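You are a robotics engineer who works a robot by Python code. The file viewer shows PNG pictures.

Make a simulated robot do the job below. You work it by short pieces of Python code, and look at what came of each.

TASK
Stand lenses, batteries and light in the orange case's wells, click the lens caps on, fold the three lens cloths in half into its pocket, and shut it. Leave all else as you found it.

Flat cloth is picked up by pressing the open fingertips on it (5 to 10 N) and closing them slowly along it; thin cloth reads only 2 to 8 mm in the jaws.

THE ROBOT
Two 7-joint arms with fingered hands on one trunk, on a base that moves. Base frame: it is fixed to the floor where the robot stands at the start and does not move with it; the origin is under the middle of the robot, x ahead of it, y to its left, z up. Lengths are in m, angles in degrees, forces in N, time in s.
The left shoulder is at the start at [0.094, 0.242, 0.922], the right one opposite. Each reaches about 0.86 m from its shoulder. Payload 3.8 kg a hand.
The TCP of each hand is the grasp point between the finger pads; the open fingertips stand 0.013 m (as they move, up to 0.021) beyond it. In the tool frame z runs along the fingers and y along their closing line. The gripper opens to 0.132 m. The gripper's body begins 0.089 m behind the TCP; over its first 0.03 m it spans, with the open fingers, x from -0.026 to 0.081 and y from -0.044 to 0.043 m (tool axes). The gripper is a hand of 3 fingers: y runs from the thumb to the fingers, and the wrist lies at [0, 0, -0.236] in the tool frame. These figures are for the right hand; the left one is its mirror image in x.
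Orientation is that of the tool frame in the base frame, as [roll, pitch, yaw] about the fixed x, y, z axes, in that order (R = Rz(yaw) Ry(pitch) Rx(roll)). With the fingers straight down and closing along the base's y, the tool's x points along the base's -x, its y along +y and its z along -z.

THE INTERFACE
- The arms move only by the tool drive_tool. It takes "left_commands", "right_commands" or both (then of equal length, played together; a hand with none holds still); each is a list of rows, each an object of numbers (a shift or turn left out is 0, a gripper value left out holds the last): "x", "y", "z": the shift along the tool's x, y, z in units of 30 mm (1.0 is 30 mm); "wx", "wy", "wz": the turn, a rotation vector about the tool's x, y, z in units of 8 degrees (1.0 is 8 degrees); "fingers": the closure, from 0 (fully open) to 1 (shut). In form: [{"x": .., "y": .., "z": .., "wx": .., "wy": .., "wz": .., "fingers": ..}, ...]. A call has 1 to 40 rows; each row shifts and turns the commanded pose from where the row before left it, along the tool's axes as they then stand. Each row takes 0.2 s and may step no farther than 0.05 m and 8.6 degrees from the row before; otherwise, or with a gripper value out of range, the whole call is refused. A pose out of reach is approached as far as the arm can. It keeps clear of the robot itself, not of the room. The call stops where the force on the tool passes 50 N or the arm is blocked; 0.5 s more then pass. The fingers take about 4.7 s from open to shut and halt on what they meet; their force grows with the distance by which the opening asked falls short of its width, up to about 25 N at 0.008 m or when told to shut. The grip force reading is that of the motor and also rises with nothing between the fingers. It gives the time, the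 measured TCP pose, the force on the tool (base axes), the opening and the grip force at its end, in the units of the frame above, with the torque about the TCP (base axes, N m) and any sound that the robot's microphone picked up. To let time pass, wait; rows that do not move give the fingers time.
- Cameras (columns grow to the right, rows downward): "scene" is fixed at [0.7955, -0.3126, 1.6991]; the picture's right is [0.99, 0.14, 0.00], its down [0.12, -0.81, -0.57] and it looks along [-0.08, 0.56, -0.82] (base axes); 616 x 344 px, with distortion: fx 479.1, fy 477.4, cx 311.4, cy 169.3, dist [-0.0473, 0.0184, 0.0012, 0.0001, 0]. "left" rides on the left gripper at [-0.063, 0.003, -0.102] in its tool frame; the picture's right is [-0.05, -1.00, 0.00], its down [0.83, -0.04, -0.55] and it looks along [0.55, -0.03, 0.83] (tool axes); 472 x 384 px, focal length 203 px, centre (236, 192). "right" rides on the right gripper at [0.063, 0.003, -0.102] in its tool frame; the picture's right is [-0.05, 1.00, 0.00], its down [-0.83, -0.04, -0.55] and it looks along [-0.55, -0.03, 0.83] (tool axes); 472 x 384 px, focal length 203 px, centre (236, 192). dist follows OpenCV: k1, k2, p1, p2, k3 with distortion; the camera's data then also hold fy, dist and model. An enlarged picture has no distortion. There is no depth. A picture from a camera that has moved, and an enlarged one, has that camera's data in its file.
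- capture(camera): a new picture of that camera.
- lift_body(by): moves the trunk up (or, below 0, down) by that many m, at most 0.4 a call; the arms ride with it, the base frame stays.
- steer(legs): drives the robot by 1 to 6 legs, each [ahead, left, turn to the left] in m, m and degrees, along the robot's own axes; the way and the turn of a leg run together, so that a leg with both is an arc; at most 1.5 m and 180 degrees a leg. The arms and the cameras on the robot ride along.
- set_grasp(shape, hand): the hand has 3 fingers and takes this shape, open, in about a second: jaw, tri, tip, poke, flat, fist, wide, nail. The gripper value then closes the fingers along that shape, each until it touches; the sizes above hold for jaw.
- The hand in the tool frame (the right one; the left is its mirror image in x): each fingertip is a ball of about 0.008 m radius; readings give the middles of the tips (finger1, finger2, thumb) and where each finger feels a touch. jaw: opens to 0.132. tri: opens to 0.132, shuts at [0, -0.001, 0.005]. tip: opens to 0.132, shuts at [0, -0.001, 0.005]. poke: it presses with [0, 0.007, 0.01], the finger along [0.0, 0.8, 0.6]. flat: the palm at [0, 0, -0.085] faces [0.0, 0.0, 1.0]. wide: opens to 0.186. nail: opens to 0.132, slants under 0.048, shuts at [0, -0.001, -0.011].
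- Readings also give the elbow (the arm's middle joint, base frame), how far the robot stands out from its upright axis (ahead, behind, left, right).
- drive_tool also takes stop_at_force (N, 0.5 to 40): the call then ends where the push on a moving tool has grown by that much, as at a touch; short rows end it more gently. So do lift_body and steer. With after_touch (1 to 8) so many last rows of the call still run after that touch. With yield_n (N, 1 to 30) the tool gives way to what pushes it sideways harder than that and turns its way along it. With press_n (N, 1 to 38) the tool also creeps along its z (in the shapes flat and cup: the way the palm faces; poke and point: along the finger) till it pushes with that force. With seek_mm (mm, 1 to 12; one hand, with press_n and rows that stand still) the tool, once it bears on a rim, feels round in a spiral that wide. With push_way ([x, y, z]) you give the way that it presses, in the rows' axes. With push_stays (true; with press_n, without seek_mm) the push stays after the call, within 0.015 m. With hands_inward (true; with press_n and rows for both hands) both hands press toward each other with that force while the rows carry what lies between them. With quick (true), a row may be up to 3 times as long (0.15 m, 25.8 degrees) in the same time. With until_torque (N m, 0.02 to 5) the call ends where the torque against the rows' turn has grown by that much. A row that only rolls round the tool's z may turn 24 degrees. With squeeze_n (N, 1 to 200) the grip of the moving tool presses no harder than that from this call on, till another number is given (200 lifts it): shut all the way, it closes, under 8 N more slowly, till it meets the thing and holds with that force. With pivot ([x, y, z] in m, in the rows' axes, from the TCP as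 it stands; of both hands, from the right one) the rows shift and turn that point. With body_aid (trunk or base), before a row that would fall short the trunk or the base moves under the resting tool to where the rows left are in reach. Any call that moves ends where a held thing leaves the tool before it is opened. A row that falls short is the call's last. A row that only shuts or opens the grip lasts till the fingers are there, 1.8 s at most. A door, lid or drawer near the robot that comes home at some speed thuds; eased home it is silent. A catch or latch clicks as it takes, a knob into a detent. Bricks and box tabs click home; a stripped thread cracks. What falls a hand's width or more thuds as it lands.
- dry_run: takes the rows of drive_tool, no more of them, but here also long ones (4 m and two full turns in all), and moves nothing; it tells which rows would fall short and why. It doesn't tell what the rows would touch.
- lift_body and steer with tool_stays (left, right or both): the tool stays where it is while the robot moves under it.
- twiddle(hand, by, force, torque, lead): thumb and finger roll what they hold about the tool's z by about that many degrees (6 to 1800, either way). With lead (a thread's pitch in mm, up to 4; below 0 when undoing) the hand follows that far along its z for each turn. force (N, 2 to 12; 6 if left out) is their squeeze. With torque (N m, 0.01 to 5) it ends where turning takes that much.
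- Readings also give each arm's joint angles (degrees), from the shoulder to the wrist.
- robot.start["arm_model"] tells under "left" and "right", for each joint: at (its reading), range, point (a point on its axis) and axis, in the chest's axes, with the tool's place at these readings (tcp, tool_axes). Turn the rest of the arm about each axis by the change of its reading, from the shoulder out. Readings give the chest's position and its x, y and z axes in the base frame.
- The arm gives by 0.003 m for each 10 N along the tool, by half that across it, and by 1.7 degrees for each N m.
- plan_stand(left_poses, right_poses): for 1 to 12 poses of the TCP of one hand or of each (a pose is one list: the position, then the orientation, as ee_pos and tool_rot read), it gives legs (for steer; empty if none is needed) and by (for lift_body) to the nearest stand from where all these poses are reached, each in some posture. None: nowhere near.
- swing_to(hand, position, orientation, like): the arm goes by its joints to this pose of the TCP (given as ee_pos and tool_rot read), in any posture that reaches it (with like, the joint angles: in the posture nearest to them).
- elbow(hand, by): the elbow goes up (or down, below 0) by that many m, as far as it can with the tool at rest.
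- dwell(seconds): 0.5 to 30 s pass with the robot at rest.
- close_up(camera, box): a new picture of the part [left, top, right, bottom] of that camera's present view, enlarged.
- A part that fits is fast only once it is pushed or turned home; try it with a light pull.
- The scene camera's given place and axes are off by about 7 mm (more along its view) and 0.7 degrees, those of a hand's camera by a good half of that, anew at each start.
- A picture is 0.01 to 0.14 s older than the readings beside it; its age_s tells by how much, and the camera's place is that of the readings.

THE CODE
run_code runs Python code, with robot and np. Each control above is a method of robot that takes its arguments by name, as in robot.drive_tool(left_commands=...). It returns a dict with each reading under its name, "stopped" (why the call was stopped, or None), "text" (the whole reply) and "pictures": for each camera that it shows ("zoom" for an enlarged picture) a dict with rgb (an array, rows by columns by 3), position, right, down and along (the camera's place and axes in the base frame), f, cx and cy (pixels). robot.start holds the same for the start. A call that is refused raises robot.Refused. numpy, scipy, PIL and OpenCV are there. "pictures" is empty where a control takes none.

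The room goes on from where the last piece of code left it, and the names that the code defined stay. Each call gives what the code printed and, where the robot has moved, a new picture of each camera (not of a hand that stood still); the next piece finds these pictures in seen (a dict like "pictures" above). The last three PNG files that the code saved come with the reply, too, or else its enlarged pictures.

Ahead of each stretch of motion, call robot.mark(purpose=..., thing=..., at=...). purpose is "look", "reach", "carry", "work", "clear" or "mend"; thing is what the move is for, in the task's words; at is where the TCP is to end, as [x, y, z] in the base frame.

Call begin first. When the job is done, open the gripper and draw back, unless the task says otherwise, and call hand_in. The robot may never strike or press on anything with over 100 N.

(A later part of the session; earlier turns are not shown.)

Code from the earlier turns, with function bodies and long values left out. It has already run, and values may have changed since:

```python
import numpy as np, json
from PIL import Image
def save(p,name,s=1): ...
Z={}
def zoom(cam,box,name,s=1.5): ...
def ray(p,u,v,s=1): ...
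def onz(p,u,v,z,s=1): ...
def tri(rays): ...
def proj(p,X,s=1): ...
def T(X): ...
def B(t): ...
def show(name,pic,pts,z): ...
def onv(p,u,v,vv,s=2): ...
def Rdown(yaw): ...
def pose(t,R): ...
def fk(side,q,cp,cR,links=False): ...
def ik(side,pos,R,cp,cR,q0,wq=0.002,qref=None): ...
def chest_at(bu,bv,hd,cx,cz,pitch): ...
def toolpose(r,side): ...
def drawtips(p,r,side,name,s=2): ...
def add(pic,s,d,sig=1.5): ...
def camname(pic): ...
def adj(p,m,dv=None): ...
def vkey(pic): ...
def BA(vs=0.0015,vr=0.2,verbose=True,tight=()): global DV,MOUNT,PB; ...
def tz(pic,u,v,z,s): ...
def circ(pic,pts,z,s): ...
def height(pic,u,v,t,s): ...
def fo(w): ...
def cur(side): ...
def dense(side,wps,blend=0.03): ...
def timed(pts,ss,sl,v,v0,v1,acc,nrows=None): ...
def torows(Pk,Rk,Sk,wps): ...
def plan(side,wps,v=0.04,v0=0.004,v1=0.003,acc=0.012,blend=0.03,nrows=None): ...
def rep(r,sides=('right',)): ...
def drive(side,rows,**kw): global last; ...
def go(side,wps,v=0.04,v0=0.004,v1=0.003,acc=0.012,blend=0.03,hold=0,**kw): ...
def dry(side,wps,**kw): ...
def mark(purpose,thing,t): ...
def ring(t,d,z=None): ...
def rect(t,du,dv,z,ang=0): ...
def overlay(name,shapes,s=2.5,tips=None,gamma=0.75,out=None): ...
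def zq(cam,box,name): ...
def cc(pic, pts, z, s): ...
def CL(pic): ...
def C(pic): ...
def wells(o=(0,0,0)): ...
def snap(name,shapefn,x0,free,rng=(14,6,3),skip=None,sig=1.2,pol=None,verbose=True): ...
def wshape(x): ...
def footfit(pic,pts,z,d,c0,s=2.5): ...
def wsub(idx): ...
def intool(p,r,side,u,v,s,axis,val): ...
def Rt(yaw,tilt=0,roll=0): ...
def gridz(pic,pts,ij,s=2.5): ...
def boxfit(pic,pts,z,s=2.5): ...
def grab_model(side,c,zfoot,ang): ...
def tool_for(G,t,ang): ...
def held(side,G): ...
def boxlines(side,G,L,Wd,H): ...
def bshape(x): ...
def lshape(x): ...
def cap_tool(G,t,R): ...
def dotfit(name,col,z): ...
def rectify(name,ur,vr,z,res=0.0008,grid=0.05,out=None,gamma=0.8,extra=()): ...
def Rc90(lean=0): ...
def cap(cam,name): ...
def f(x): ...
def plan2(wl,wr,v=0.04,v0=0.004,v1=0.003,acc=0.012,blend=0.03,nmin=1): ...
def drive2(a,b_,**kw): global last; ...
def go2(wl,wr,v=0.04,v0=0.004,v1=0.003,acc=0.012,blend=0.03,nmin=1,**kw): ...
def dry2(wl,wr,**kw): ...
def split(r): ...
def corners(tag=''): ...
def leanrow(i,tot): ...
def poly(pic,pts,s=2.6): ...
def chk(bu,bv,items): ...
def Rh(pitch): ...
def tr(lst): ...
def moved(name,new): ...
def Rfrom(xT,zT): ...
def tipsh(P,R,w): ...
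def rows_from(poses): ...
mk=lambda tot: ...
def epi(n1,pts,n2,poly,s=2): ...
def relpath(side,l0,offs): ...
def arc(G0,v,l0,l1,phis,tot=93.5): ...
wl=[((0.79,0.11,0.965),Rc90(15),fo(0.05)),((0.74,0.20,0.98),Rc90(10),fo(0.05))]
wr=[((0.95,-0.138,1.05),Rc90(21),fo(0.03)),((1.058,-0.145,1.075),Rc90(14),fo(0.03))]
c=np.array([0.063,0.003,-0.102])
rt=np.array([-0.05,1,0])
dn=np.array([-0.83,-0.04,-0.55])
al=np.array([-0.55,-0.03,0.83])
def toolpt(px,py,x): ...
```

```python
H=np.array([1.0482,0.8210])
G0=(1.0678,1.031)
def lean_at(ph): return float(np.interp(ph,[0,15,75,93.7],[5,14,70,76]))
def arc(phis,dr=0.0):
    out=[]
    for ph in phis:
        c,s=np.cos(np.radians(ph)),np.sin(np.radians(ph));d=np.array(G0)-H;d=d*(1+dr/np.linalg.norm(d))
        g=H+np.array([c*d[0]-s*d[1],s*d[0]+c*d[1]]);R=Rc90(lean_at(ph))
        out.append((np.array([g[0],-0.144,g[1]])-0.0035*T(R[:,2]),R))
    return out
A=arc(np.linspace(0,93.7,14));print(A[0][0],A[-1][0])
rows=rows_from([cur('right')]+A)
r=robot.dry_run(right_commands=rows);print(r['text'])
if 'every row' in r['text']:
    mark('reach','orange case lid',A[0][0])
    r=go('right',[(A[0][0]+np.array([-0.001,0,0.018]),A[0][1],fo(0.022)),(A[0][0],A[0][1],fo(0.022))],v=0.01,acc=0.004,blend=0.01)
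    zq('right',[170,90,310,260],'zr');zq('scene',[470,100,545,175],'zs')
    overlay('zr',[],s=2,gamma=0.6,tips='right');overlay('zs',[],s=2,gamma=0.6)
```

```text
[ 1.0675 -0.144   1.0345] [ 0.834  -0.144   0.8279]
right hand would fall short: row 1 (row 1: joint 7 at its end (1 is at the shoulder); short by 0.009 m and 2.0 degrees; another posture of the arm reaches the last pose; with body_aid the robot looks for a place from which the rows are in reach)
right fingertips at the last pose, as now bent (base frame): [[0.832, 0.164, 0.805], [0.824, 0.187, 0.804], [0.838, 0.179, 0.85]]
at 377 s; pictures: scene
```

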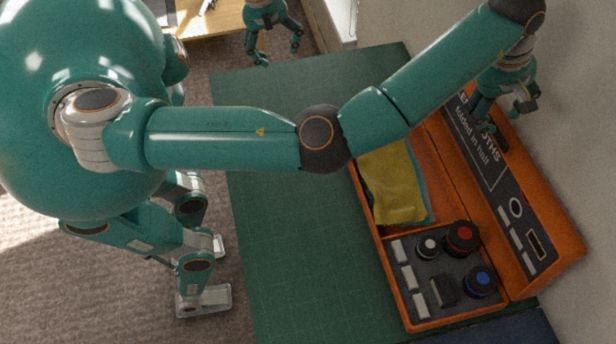

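```python
for l0 in(7,8,9,10,12):
    def lean_at(ph,l0=l0): return float(np.interp(ph,[0,15,75,93.7],[l0,l0+7,70,76]))
    A=arc(np.linspace(0,93.7,14))
    p0,R0_=cur('right');mid=((p0+A[0][0])/2,Rc90((14+l0)/2))
    r=robot.dry_run(right_commands=rows_from([cur('right'),mid]+A));print(l0,r['text'][:130].replace('\n',' '))
```

```text
7 every row is in reach right fingertips at the last pose, as now bent (base frame): [[0.832, 0.164, 0.805], [0.823, 0.187, 0.805], 
8 every row is in reach right fingertips at the last pose, as now bent (base frame): [[0.832, 0.164, 0.805], [0.823, 0.187, 0.804], 
9 every row is in reach right fingertips at the last pose, as now bent (base frame): [[0.832, 0.164, 0.804], [0.823, 0.187, 0.804], 
10 every row is in reach right fingertips at the last pose, as now bent (base frame): [[0.832, 0.164, 0.804], [0.823, 0.187, 0.804], 
12 every row is in reach right fingertips at the last pose, as now bent (base frame): [[0.832, 0.164, 0.804], [0.823, 0.187, 0.804],
at 377 s; pictures: scene
```

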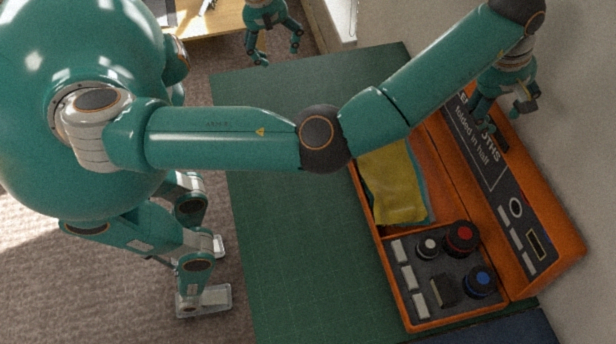

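```python
G0=(1.0678,1.0308)
def lean_at(ph): return float(np.interp(ph,[0,10,16,78,93.7],[8,8,11,68,73]))
A=arc(np.linspace(0,93.7,20))
p0,R0_=cur('right')
r=robot.dry_run(right_commands=rows_from([cur('right'),((p0+A[0][0])/2,Rc90(11))]+A));print(r['text'][:60])
mark('reach','orange case lid',A[0][0])
r=go('right',[(A[0][0]+np.array([-0.002,0,0.018]),Rc90(9),fo(0.02)),(A[0][0],A[0][1],fo(0.02))],v=0.01,acc=0.004,blend=0.01)
zq('right',[170,90,310,260],'zr');zq('scene',[470,100,545,175],'zs')
overlay('zr',[],s=2,gamma=0.6,tips='right');overlay('zs',[],s=2,gamma=0.6)
```

```text
every row is in reach
right fingertips at the last pose, as 
right t 379.0 T [ 1.0681 -0.1445  1.0343] yaw 89.9 z [ 0.139 -0.002 -0.99 ] F [ 0.   0.3 -0.3] w 0.0187 g 0.1 q [108.5, 43.2, -49.9, 29.2, 69.5, -99.1, -172.2]
  stopped: None {"right joints allow a turn about the tool's z of": [350.0, 0.0], 'stops so far': 1}
at 379 s; pictures: scene, right, zr.png, zs.png
```

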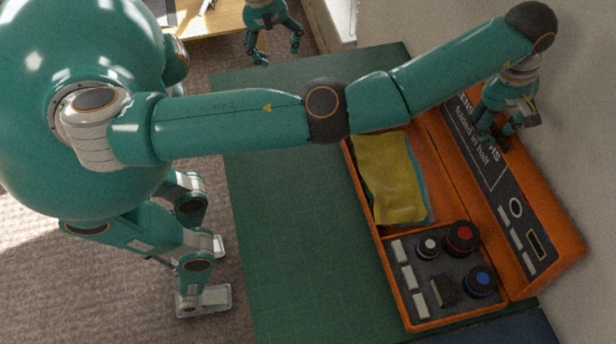

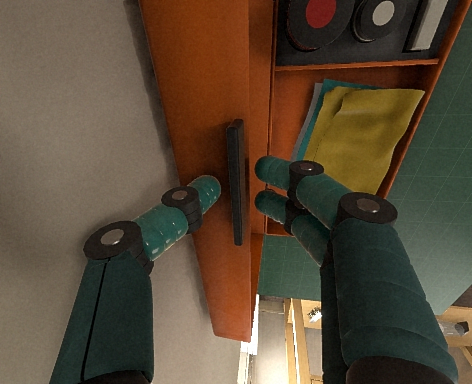

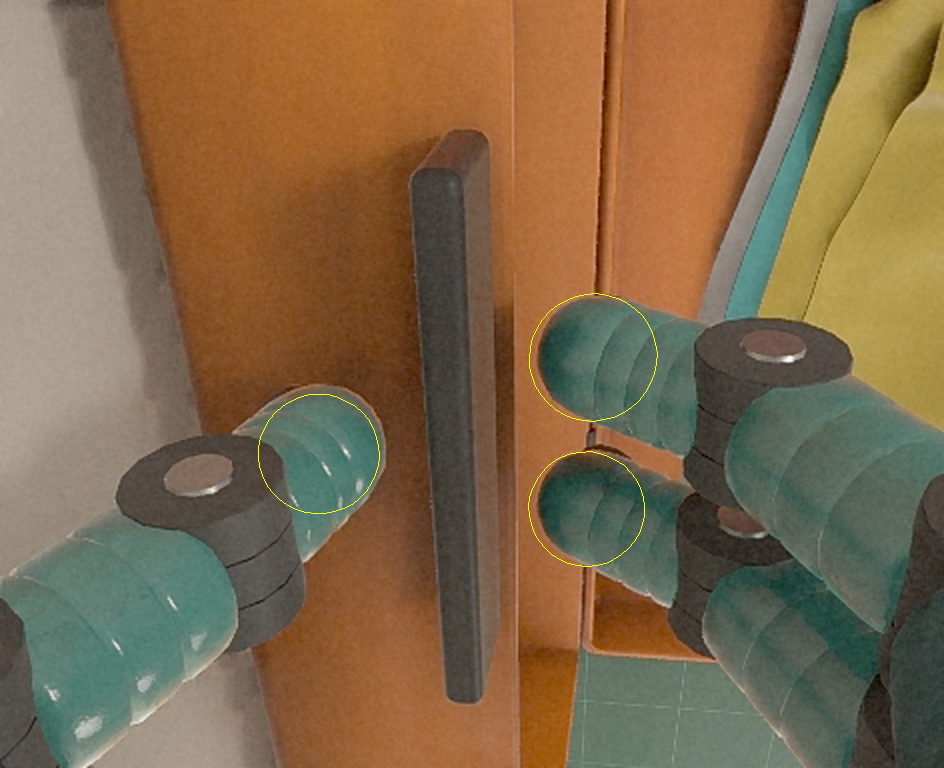

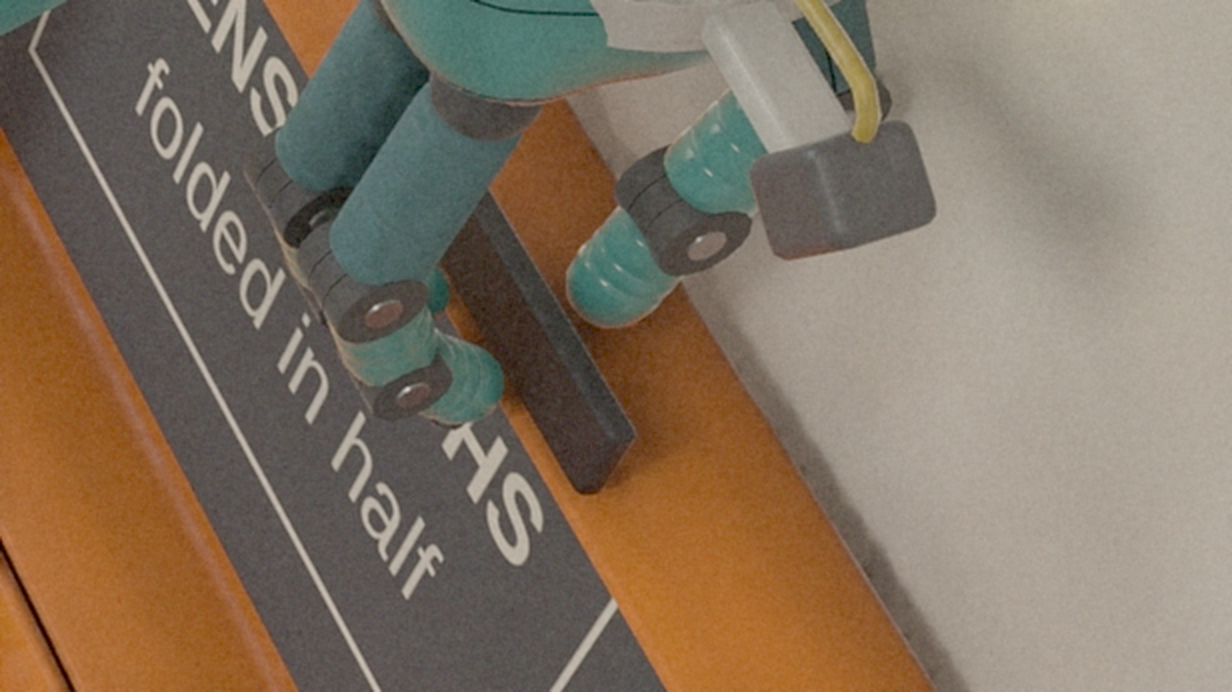

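```python
for z in(1.034,1.037,1.040):print(z,tz('zr',436,180,z,2),tz('zr',464,698,z,2))
for z in(1.017,1.020):print(z,'root',tz('zr',468,131,z,2))
```

```text
1.034 [ 1.069  -0.1812  1.034 ] [ 1.0693 -0.1001  1.034 ]
1.037 [ 1.0685 -0.1822  1.037 ] [ 1.0688 -0.1035  1.037 ]
1.04 [ 1.068  -0.1831  1.04  ] [ 1.0682 -0.1069  1.04  ]
1.017 root [ 1.0677 -0.1821  1.017 ]
1.02 root [ 1.0672 -0.1828  1.02  ]
at 379 s; pictures: none, as the robot has not moved
```

```python
G0=(1.0685,1.0312)
phis=[0.3,1.0,2.2,3.8,6,8.7,12,16,20.5,25.5,30.5,35.5,40,44,47,49,50]
A=arc(phis);rows=rows_from([cur('right')]+A)
for x,w in zip(rows,[0.015,0.011,0.007,0.003,0]+[0]*20):x['fingers']=fo(w)
mark('work','orange case lid',arc([93.7])[0][0])
r=drive('right',rows,squeeze_n=10)
def radial(r,ph):
    F=T(np.array(r['right_contact_force']));a=np.radians(ph-5.5);er=np.array([-np.sin(a),0,np.cos(a)]);et=np.array([-np.cos(a),0,-np.sin(a)])
    print('radial(out +)',round(F@er,1),'tangential(closing +)',round(F@et,1),r['right_fingertips'],r.get('heard'))
radial(r,50)
zq('right',[170,90,310,260],'zr');zq('scene',[370,110,500,260],'zs')
overlay('zr',[],s=2,gamma=0.6,tips='right');overlay('zs',[],s=2,gamma=0.6)
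```

```text
right t 382.8 T [ 0.8984 -0.1448  0.9726] yaw 89.9 z [ 0.668 -0.004 -0.744] F [ 4.  -3.2 -0.2] w 0.0038 g 9.9 q [57.5, 87.6, -33.1, 129.6, 55.5, -70.7, -116.6]
  stopped: None {'right_touch': [[0.0121, -0.0004, 0.0036], [-0.011, 0.0001, 0.0048], [-0.0004, -0.0063, 0.0035]], "right joints allow a turn about the tool's z of": [330.0, -60.0], 'stops so far': 1}
radial(out +) -2.9 tangential(closing +) -2.7 [[0.0121, 0.0055, 0.0052], [-0.0117, 0.0057, 0.0054], [0.0005, -0.0134, 0.0035]] None
at 383 s; pictures: scene, right, zr.png, zs.png
```

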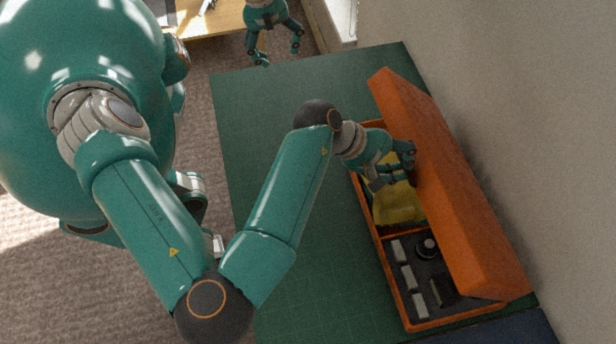

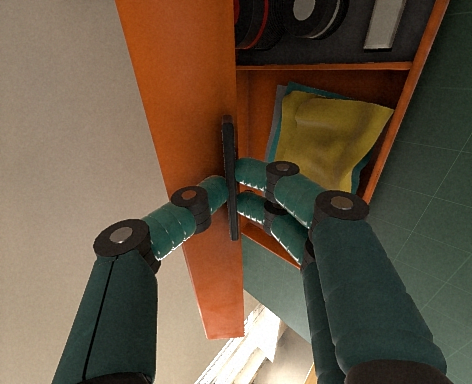

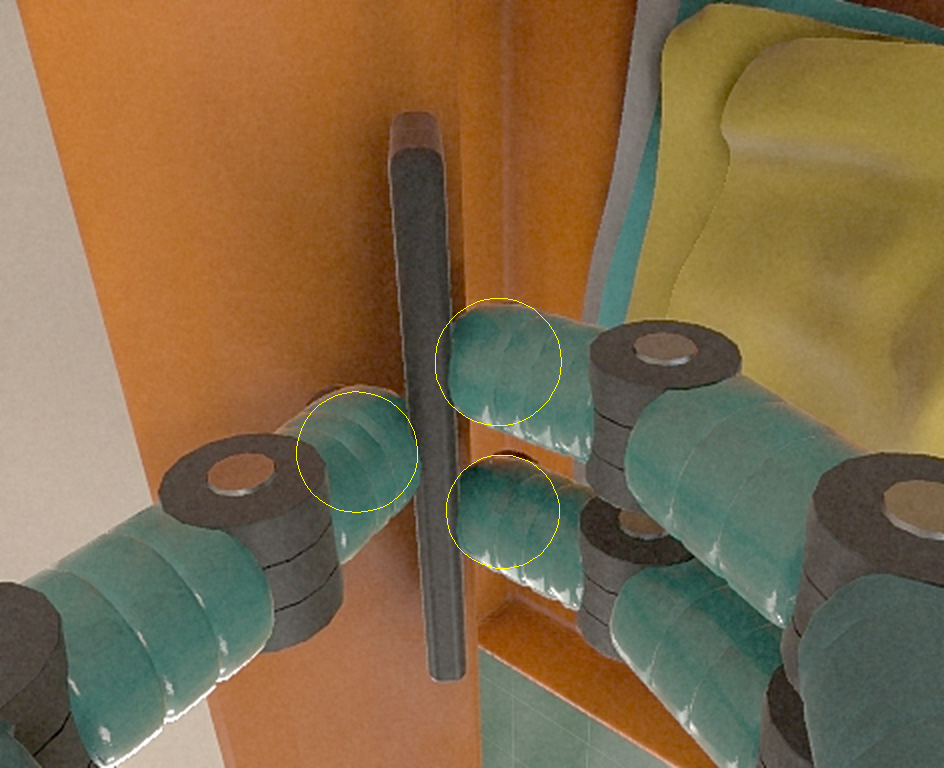

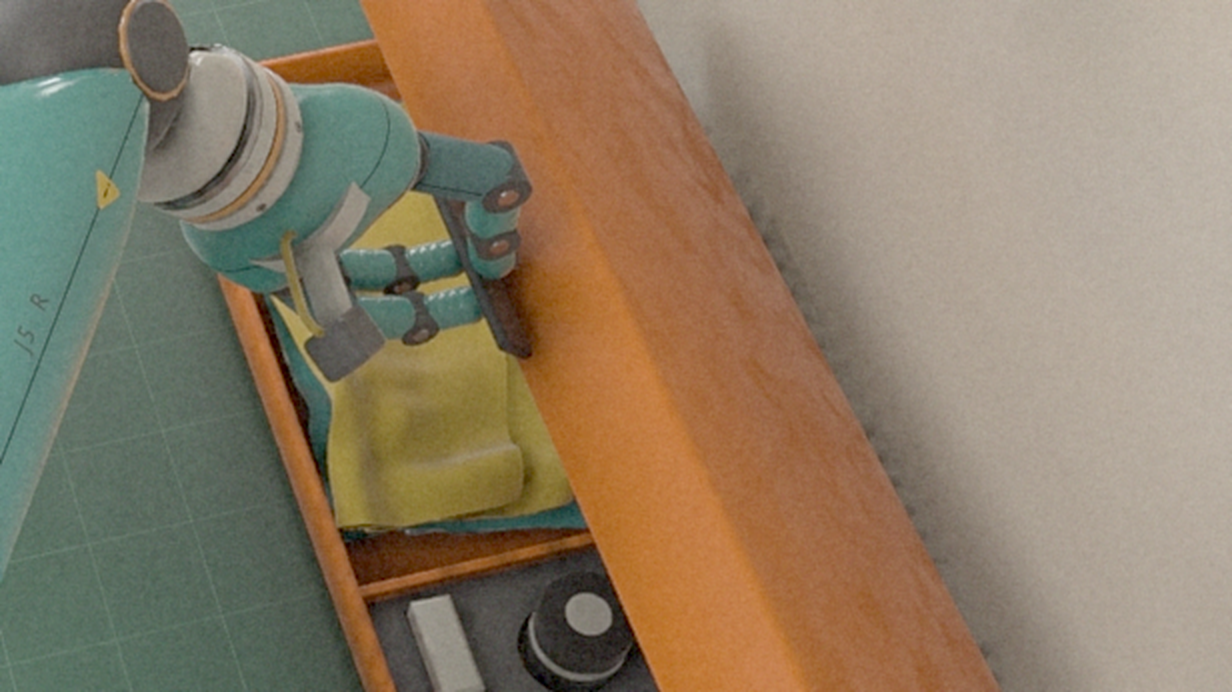

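```python
def arc2(phis,dr,v):
    return [(np.array([p[0],v,p[2]]),R) for p,R in arc(phis,dr)]
phis=[51.5,54,57.5,62,66.5,71,75,78.5,81.5,83.5,85,86]
A=[arc2([ph],-0.0012*min(1,(i+1)/4),-0.1455)[0] for i,ph in enumerate(phis)]
rows=rows_from([arc([50])[0]]+A)
r=drive('right',rows)
radial(r,86)
zq('right',[150,60,330,260],'zr');zq('scene',[330,120,520,340],'zs')
overlay('zr',[],s=2,gamma=0.6,tips='right');overlay('zs',[],s=2,gamma=0.6)
```

```text
right t 385.5 T [ 0.8382 -0.1458  0.8581] yaw 89.9 z [ 0.943 -0.002 -0.334] F [ 3.1 -3.2 -0.2] w 0.0031 g 10.3 q [17.7, 76.2, -38.5, 136.9, -26.0, -59.8, -84.8]
  stopped: None {'right_touch': [[0.0123, 0.0001, 0.0033], [-0.0119, -0.0003, 0.0047], [0.0, -0.0061, 0.0057]], "right joints allow a turn about the tool's z of": [240.0, -100.0], 'stops so far': 1}
radial(out +) -3.1 tangential(closing +) -0.3 [[0.0121, 0.0055, 0.0052], [-0.0127, 0.0053, 0.0053], [0.0005, -0.0134, 0.0035]] None
at 386 s; pictures: scene, right, zr.png, zs.png
```

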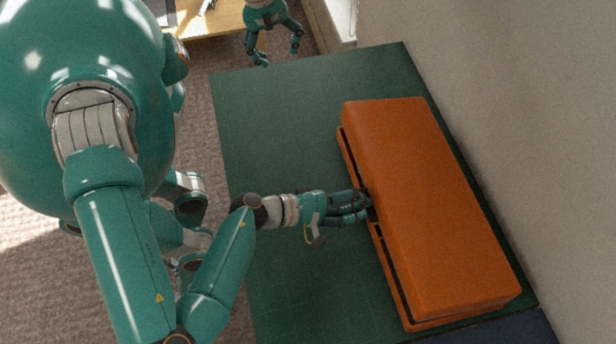

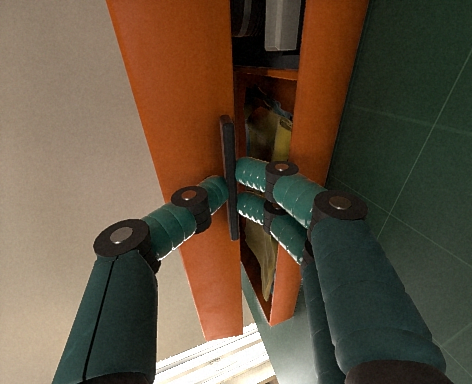

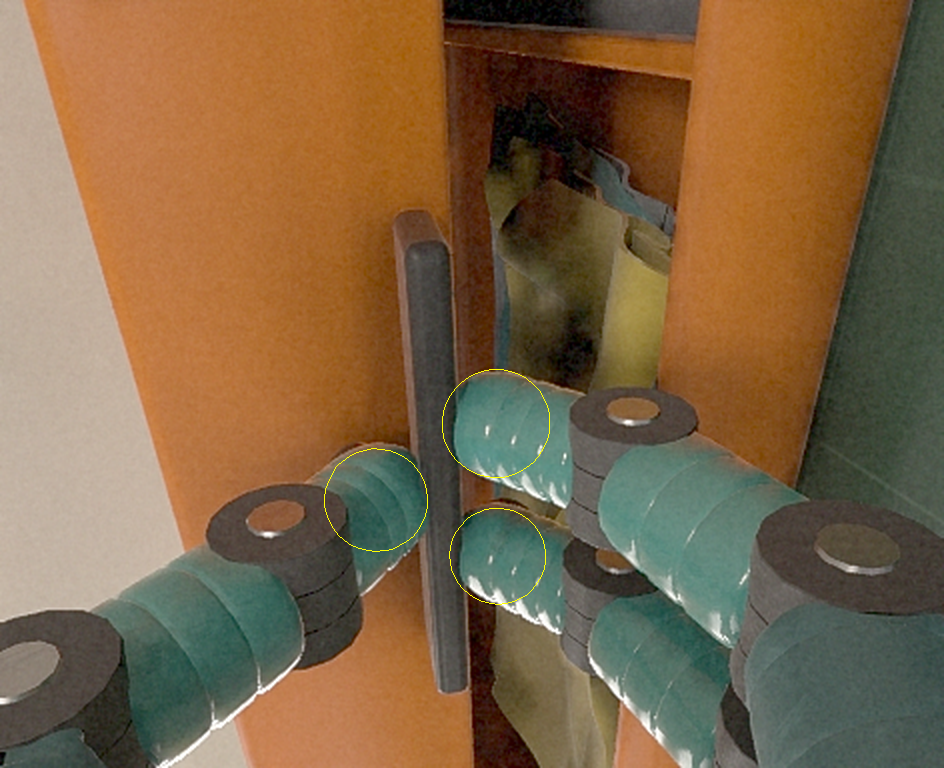

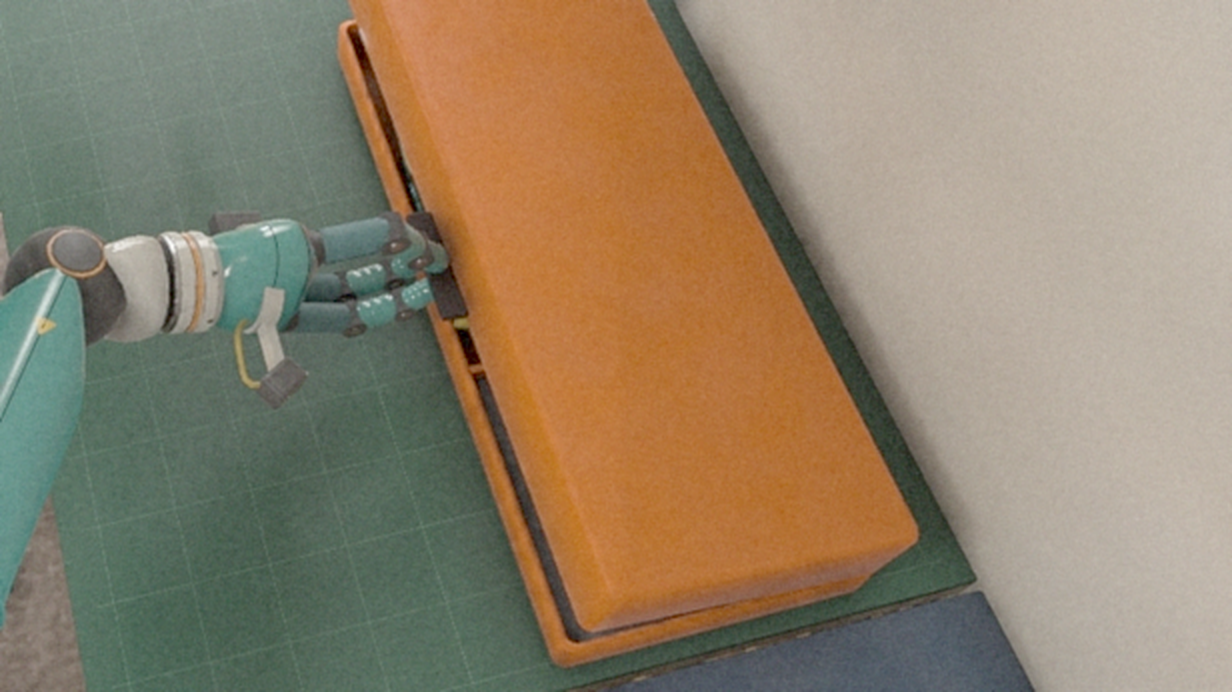

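```python
phis=[87,88,89,90,91,91.8,92.5,93.1,93.7,94.3,94.9,95.5,96.1,96.7]
A=arc2(phis,-0.0016,-0.146)
rows=rows_from([arc2([86],-0.0012,-0.1455)[0]]+A)
r=drive('right',rows,stop_at_force=10)
radial(r,93.7);print(r['text'][-400:])
zq('right',[150,20,380,340],'zr');zq('scene',[330,120,520,340],'zs')
overlay('zr',[],s=2,gamma=0.6);overlay('zs',[],s=2,gamma=0.6)
```

```text
right t 388.6 T [ 0.8347 -0.1457  0.8191] yaw 89.7 z [ 0.958 -0.005 -0.287] F [-0.3 -1.8  2.7] w 0.0043 g 9.8 q [14.5, 69.5, -40.9, 130.1, -38.1, -56.6, -81.3]
  stopped: None {'right_touch': [[0.0129, 0.001, 0.0021], [-0.0111, 0.0002, 0.0026], [0.0009, -0.0073, 0.0052]], "right joints allow a turn about the tool's z of": [260.0, -110.0], 'heard': 'click', 'stops so far': 1}
radial(out +) 0.4 tangential(closing +) -2.7 [[0.0121, 0.0055, 0.0052], [-0.0121, 0.006, 0.0047], [-0.0003, -0.0134, 0.0028]] click
56.6, -81.3]
right_elbow: [0.5539, -0.1811, 0.9908]
right joints allow a turn about the tool's z of: [260.0, -110.0]
trunk travel left (down, up): [-0.432, 0.05]
robot x, y, heading: [0.2843, 0.2872, 21.8]
stands out: [0.48, 0.28, 0.39, 0.61]
chest position: [0.3021, 0.2932, 1.1359]
chest axes: [[0.8784, 0.3536, -0.3214], [-0.3734, 0.9277, 0.0], [0.2982, 0.12, 0.9469]]
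heard: click
stops so far: 1
at 389 s; pictures: scene, right, zr.png, zs.png
```

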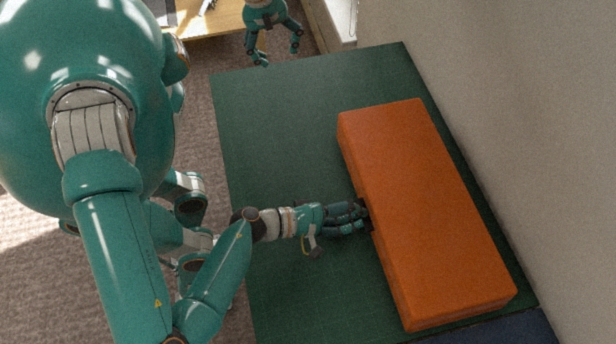

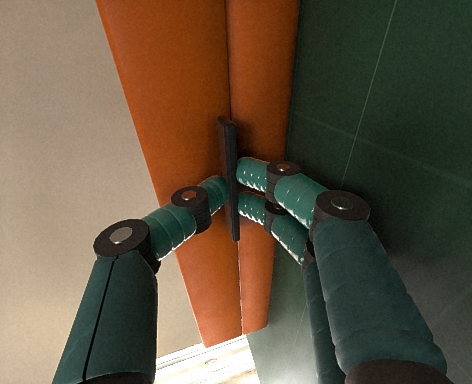

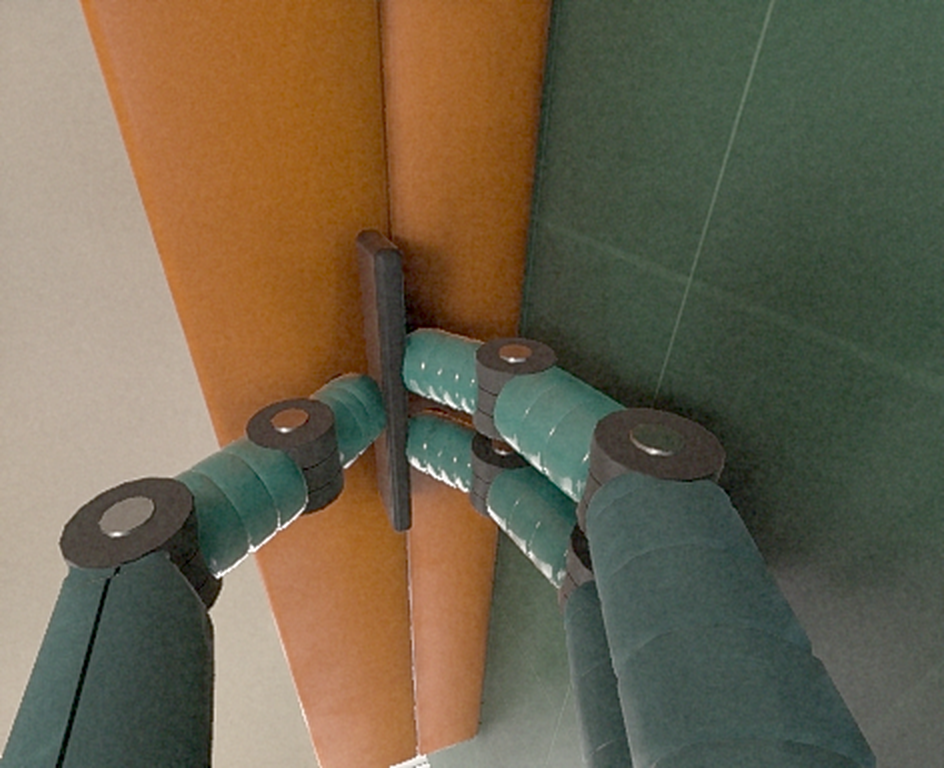

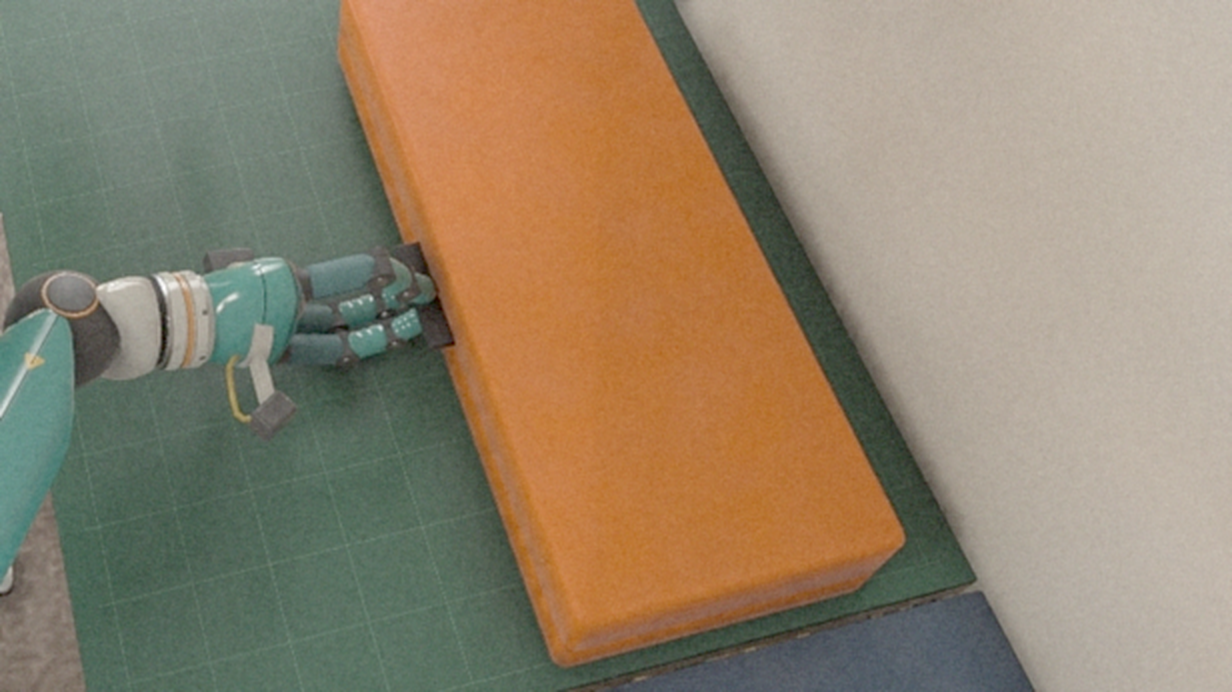

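```python
p0,R0_=cur('right')
mark('clear','orange case lid',(0.74,-0.17,0.97))
P=[(p0,R0_)]+[(p0+np.array([du,0,dz]),Rc90(l)) for du,dz,l in [(-0.0005,0.0015,71.5),(-0.001,0.003,70),(-0.002,0.004,69),(-0.008,0.004,68),(-0.018,0.006,66),(-0.030,0.013,62),(-0.043,0.027,57),(-0.056,0.047,51),(-0.068,0.071,44),(-0.078,0.096,38),(-0.086,0.118,33),(-0.091,0.136,29),(-0.094,0.147,27),(-0.095,0.151,26)]]
b_=rows_from(P)
for x,w in zip(b_,[0.014,0.014,0.014,0.014,0.014,0.018,0.03,0.045,0.06,0.075,0.09,0.10,0.11,0.12]):x['fingers']=fo(w)
a=[{'fingers':fo(w)} for w in np.linspace(0.055,0.12,len(b_))]
rr=robot.dry_run(left_commands=a,right_commands=b_);print(rr['text'][:50])
if 'every row' in rr['text']:
    r=drive2(a,b_)
    cap('scene','s1');cap('right','r1');cap('left','l1')
    overlay('s1',[],s=2.2);overlay('r1',[],s=2);overlay('l1',[],s=2)
```

```text
right hand would fall short: row 8, 9, 10, 11, 12,
at 389 s; pictures: scene
```

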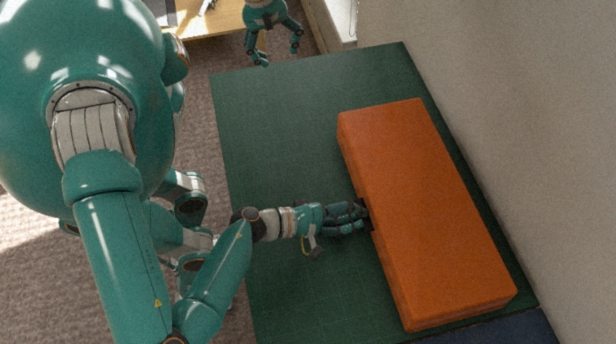

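```python
print(rr['text'][:300])
spec=[(-0.0005,0,0.0015,71.5),(-0.001,0,0.003,70),(-0.002,0,0.004,69),(-0.008,0,0.004,67),(-0.017,0,0.006,63),(-0.027,-0.002,0.013,57),(-0.036,-0.006,0.026,50),(-0.044,-0.012,0.044,42),(-0.051,-0.019,0.066,34),(-0.057,-0.027,0.089,26),(-0.063,-0.034,0.111,19),(-0.068,-0.040,0.129,13),(-0.072,-0.044,0.142,9),(-0.074,-0.046,0.149,6),(-0.075,-0.047,0.152,5)]
P=[(p0,R0_)]+[(p0+np.array([du,dv,dz]),Rc90(l)) for du,dv,dz,l in spec]
b_=rows_from(P)
for x,w in zip(b_,[0.014,0.014,0.014,0.014,0.014,0.016,0.02,0.026,0.033,0.042,0.055,0.07,0.085,0.10,0.11]):x['fingers']=fo(w)
a=[{'fingers':fo(w)} for w in np.linspace(0.055,0.11,len(b_))]
rr=robot.dry_run(left_commands=a,right_commands=b_);print(rr['text'][:200])
if 'every row' in rr['text']:
    mark('clear','orange case lid',P[-1][0])
    r=drive2(a,b_)
    cap('scene','s1');cap('right','r1');cap('left','l1')
    overlay('s1',[],s=2.2);overlay('r1',[],s=2);overlay('l1',[],s=2)
```

```text
right hand would fall short: row 8, 9, 10, 11, 12, 13, 14 (row 8: joint 4 at its end (1 is at the shoulder); short by 0.024 m and 6.0 degrees; another posture of the arm reaches the last pose; with body_aid the robot looks for a place from which the rows are in reach)
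left fingertips at the last pos
every row is in reach
left fingertips at the last pose, as now bent (base frame): [[0.578, 0.459, 0.969], [0.587, 0.436, 0.969], [0.644, 0.472, 0.982]]
right fingertips at the last pose, as now bent (
left t 392.2 T [0.7388 0.1991 0.9799] yaw 90.1 z [ 0.168 -0.003 -0.986] F [-0.2  0.1 -0.4] w 0.108 g 0.1 q [129.9, 51.0, -90.4, 126.2, -80.6, 74.1, 100.9]
right t 392.2 T [ 0.7613 -0.1931  0.9703] yaw 90.3 z [ 0.078 -0.001 -0.997] F [-0.2  0.4 -0.1] w 0.1008 g 0.0 q [45.8, 91.1, -11.2, 123.7, 95.8, -97.5, -133.2]
  stopped: None {"left joints allow a turn about the tool's z of": [270.0, -70.0], "right joints allow a turn about the tool's z of": [300.0, -40.0], 'stops so far': 1}
at 392 s; pictures: scene, right, left, s1.png, r1.png, l1.png
```

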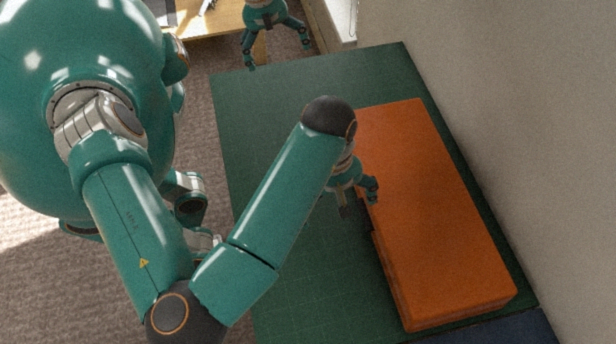

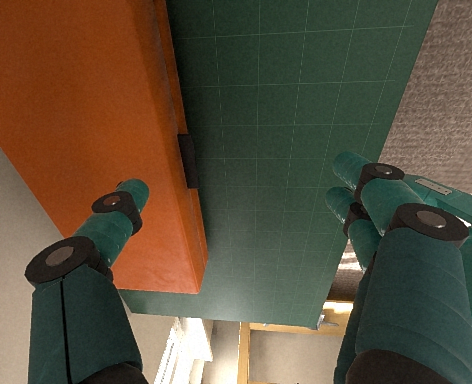

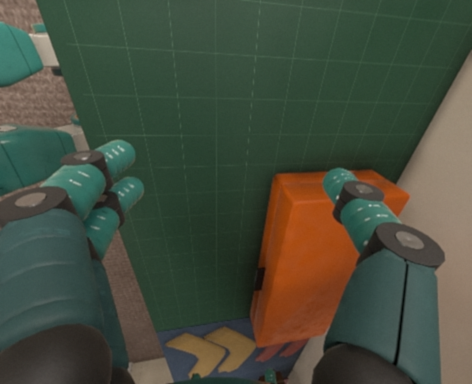

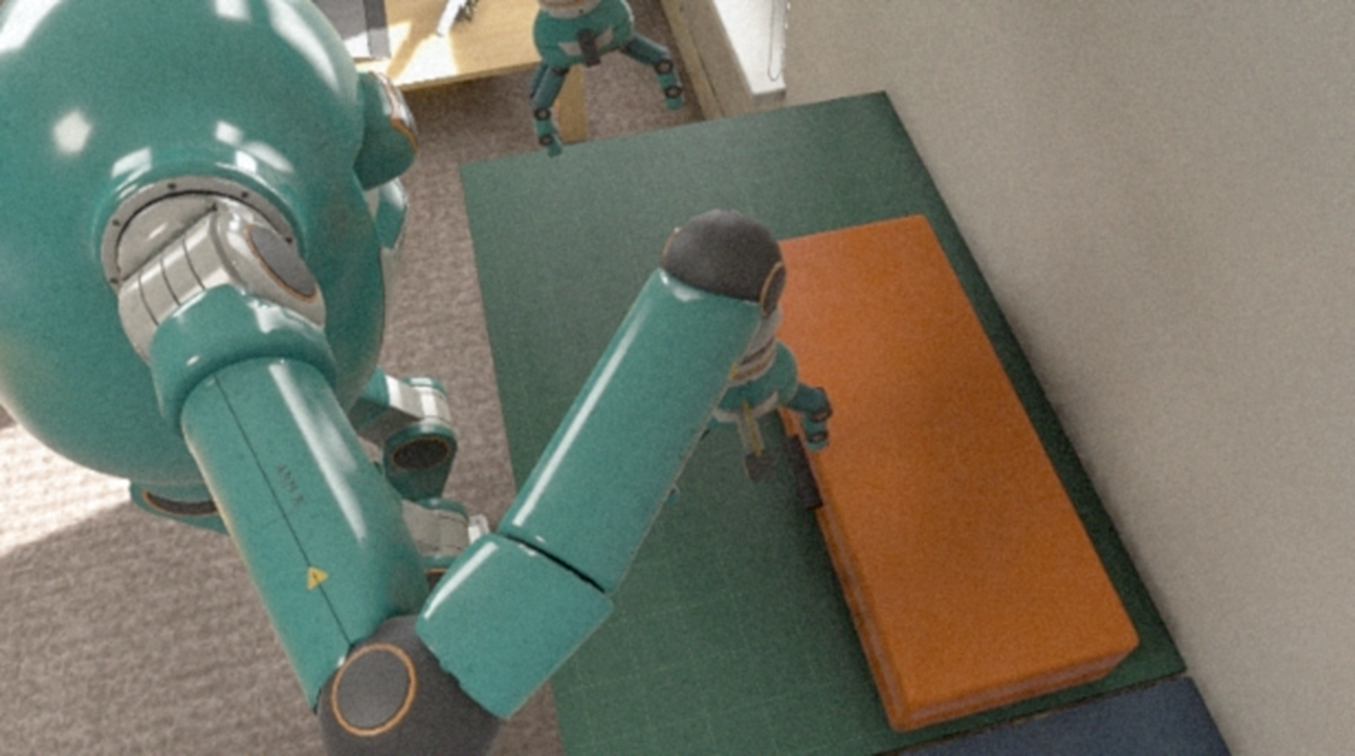

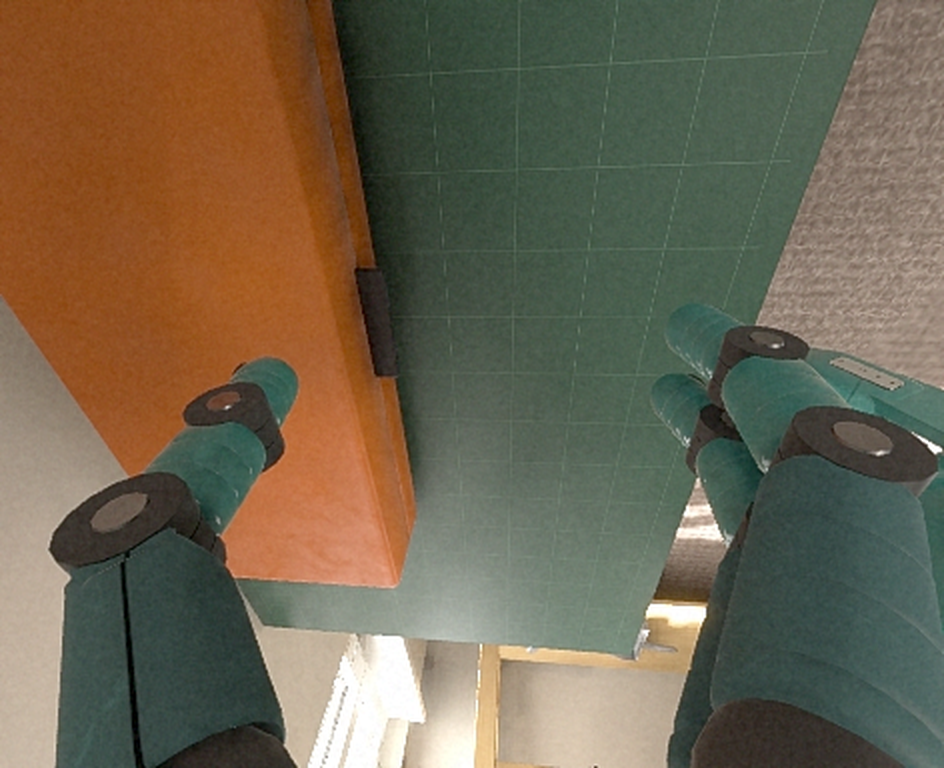

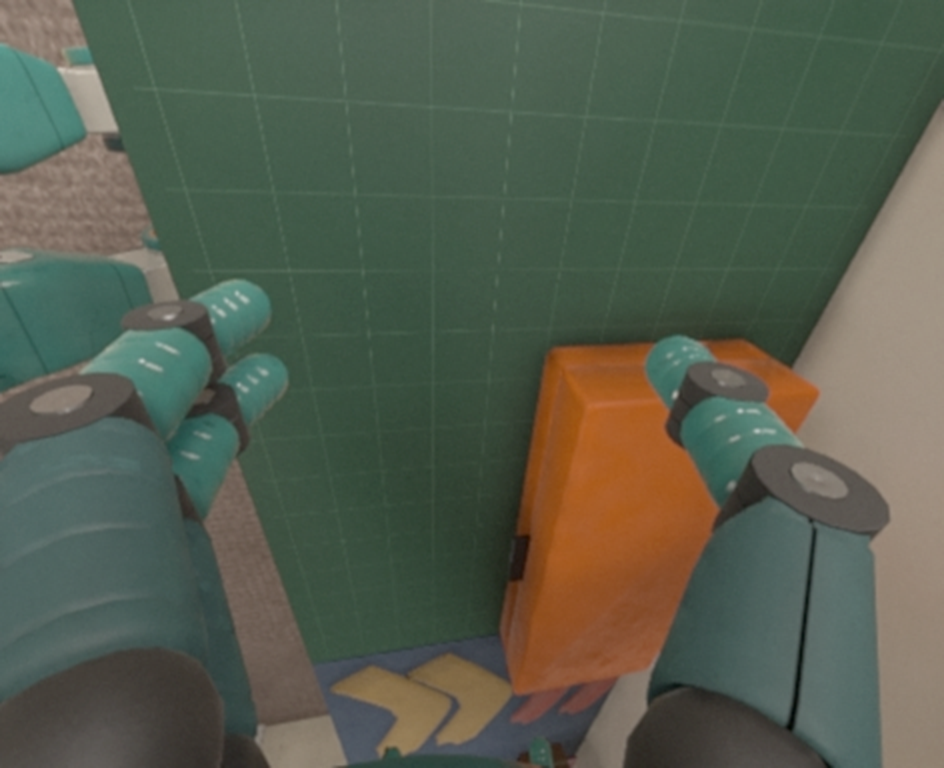

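```python
zq('scene',[370,230,540,340],'zs');overlay('zs',[],s=2,gamma=0.6)
zq('left',[235,160,345,350],'zl');overlay('zl',[],s=2,gamma=0.6)
a0=robot.start['pictures']['scene']['rgb'].astype(np.uint8);a1=Z['s1']['rgb'].astype(np.uint8)
im=Image.fromarray(np.vstack([a0,a1]));im.resize((int(im.width*1.6),int(im.height*1.6)),Image.LANCZOS).save('cmp.png')
print(r.get('heard'))
```

```text
None
at 392 s; pictures: zs.png, zl.png, cmp.png
```

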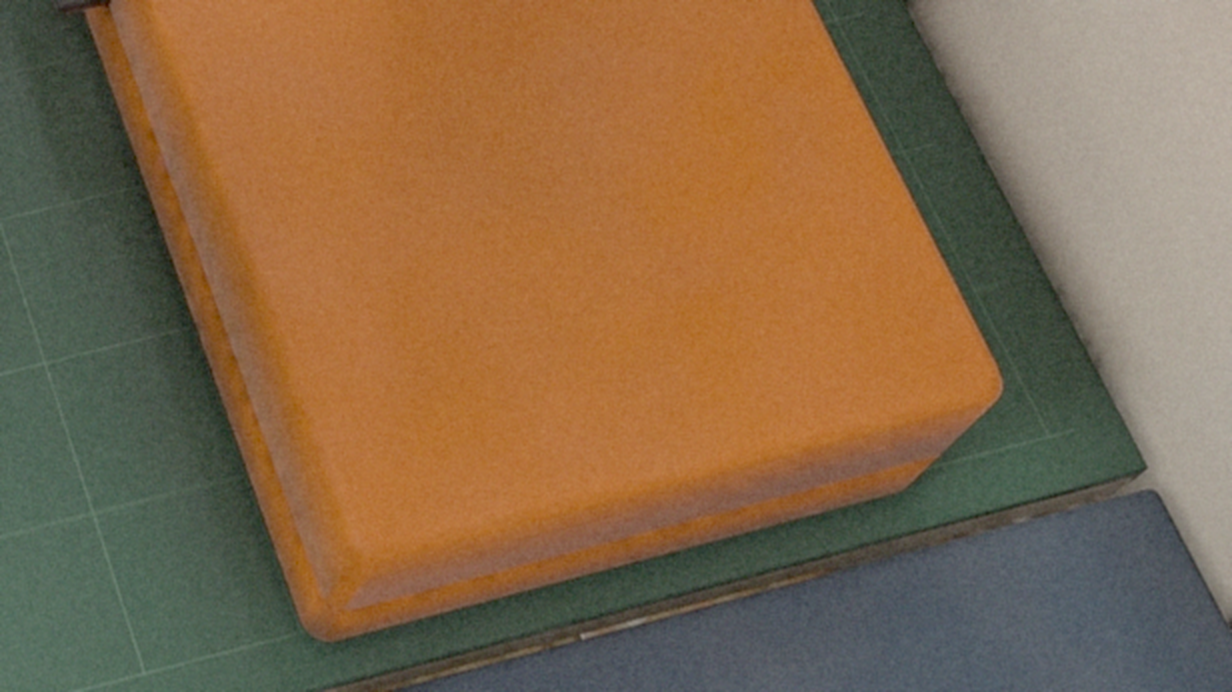

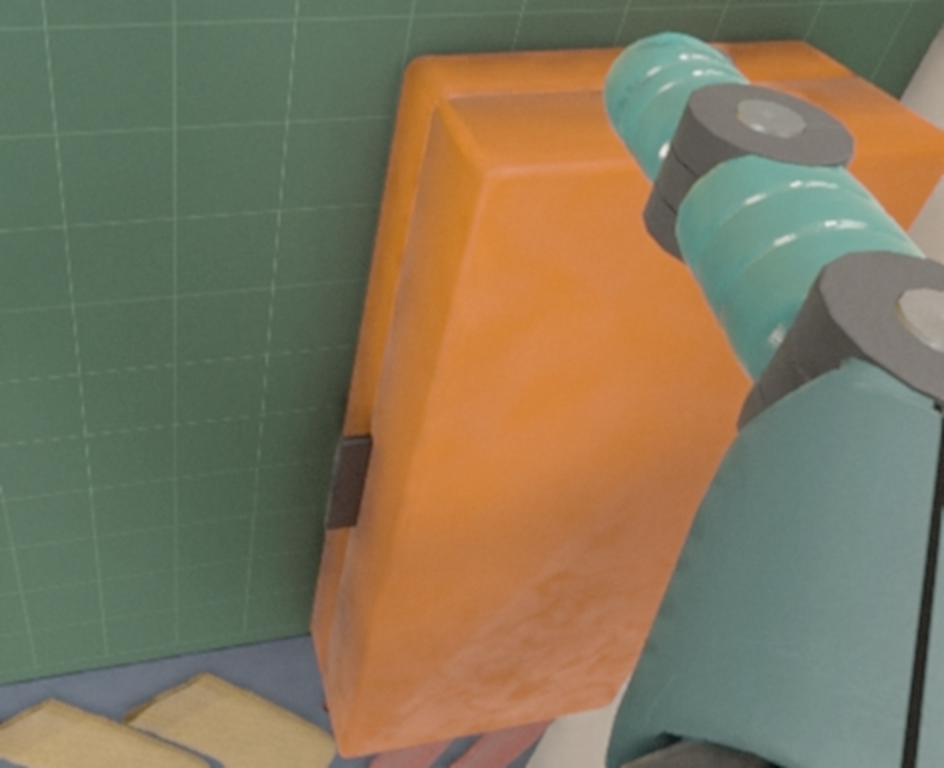

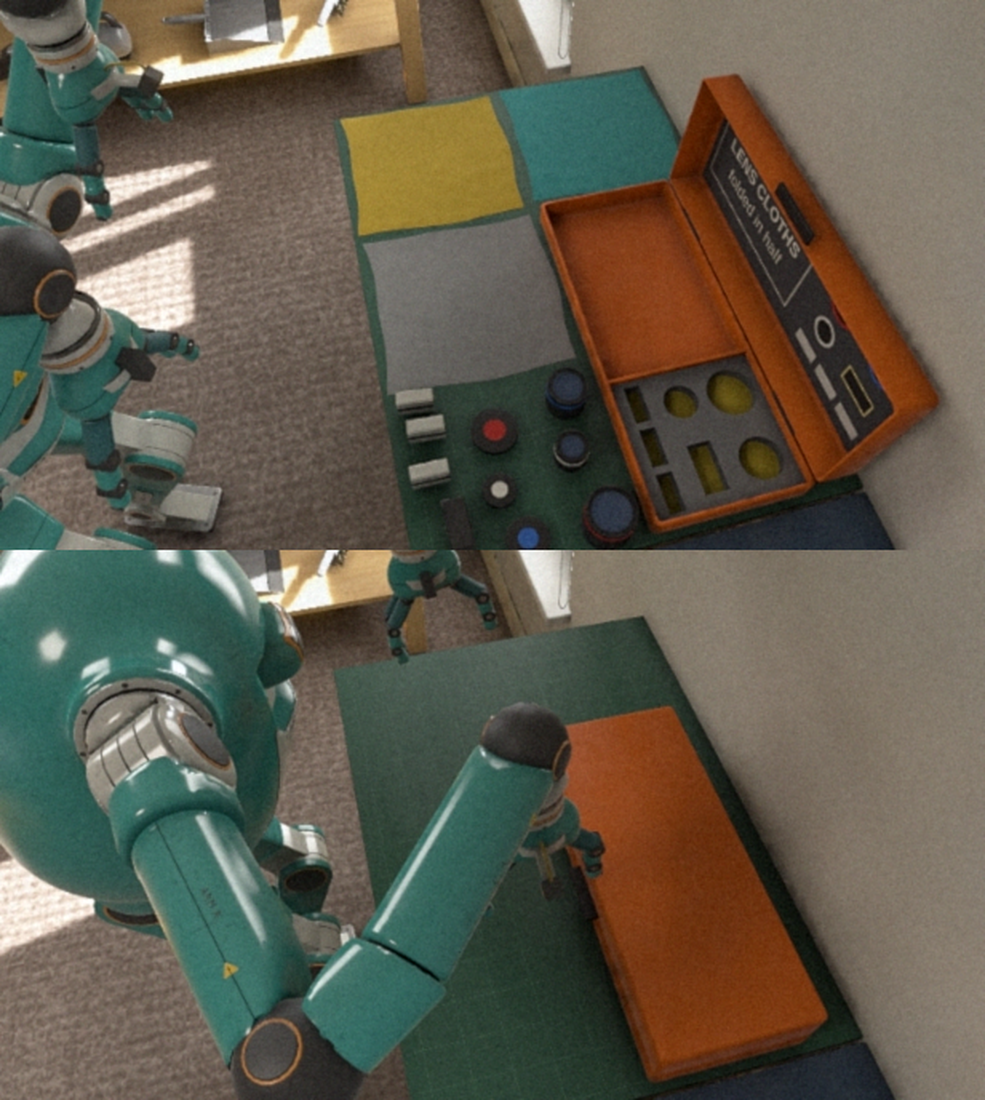

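Request:
hand_in()

```text
Handed in.
```

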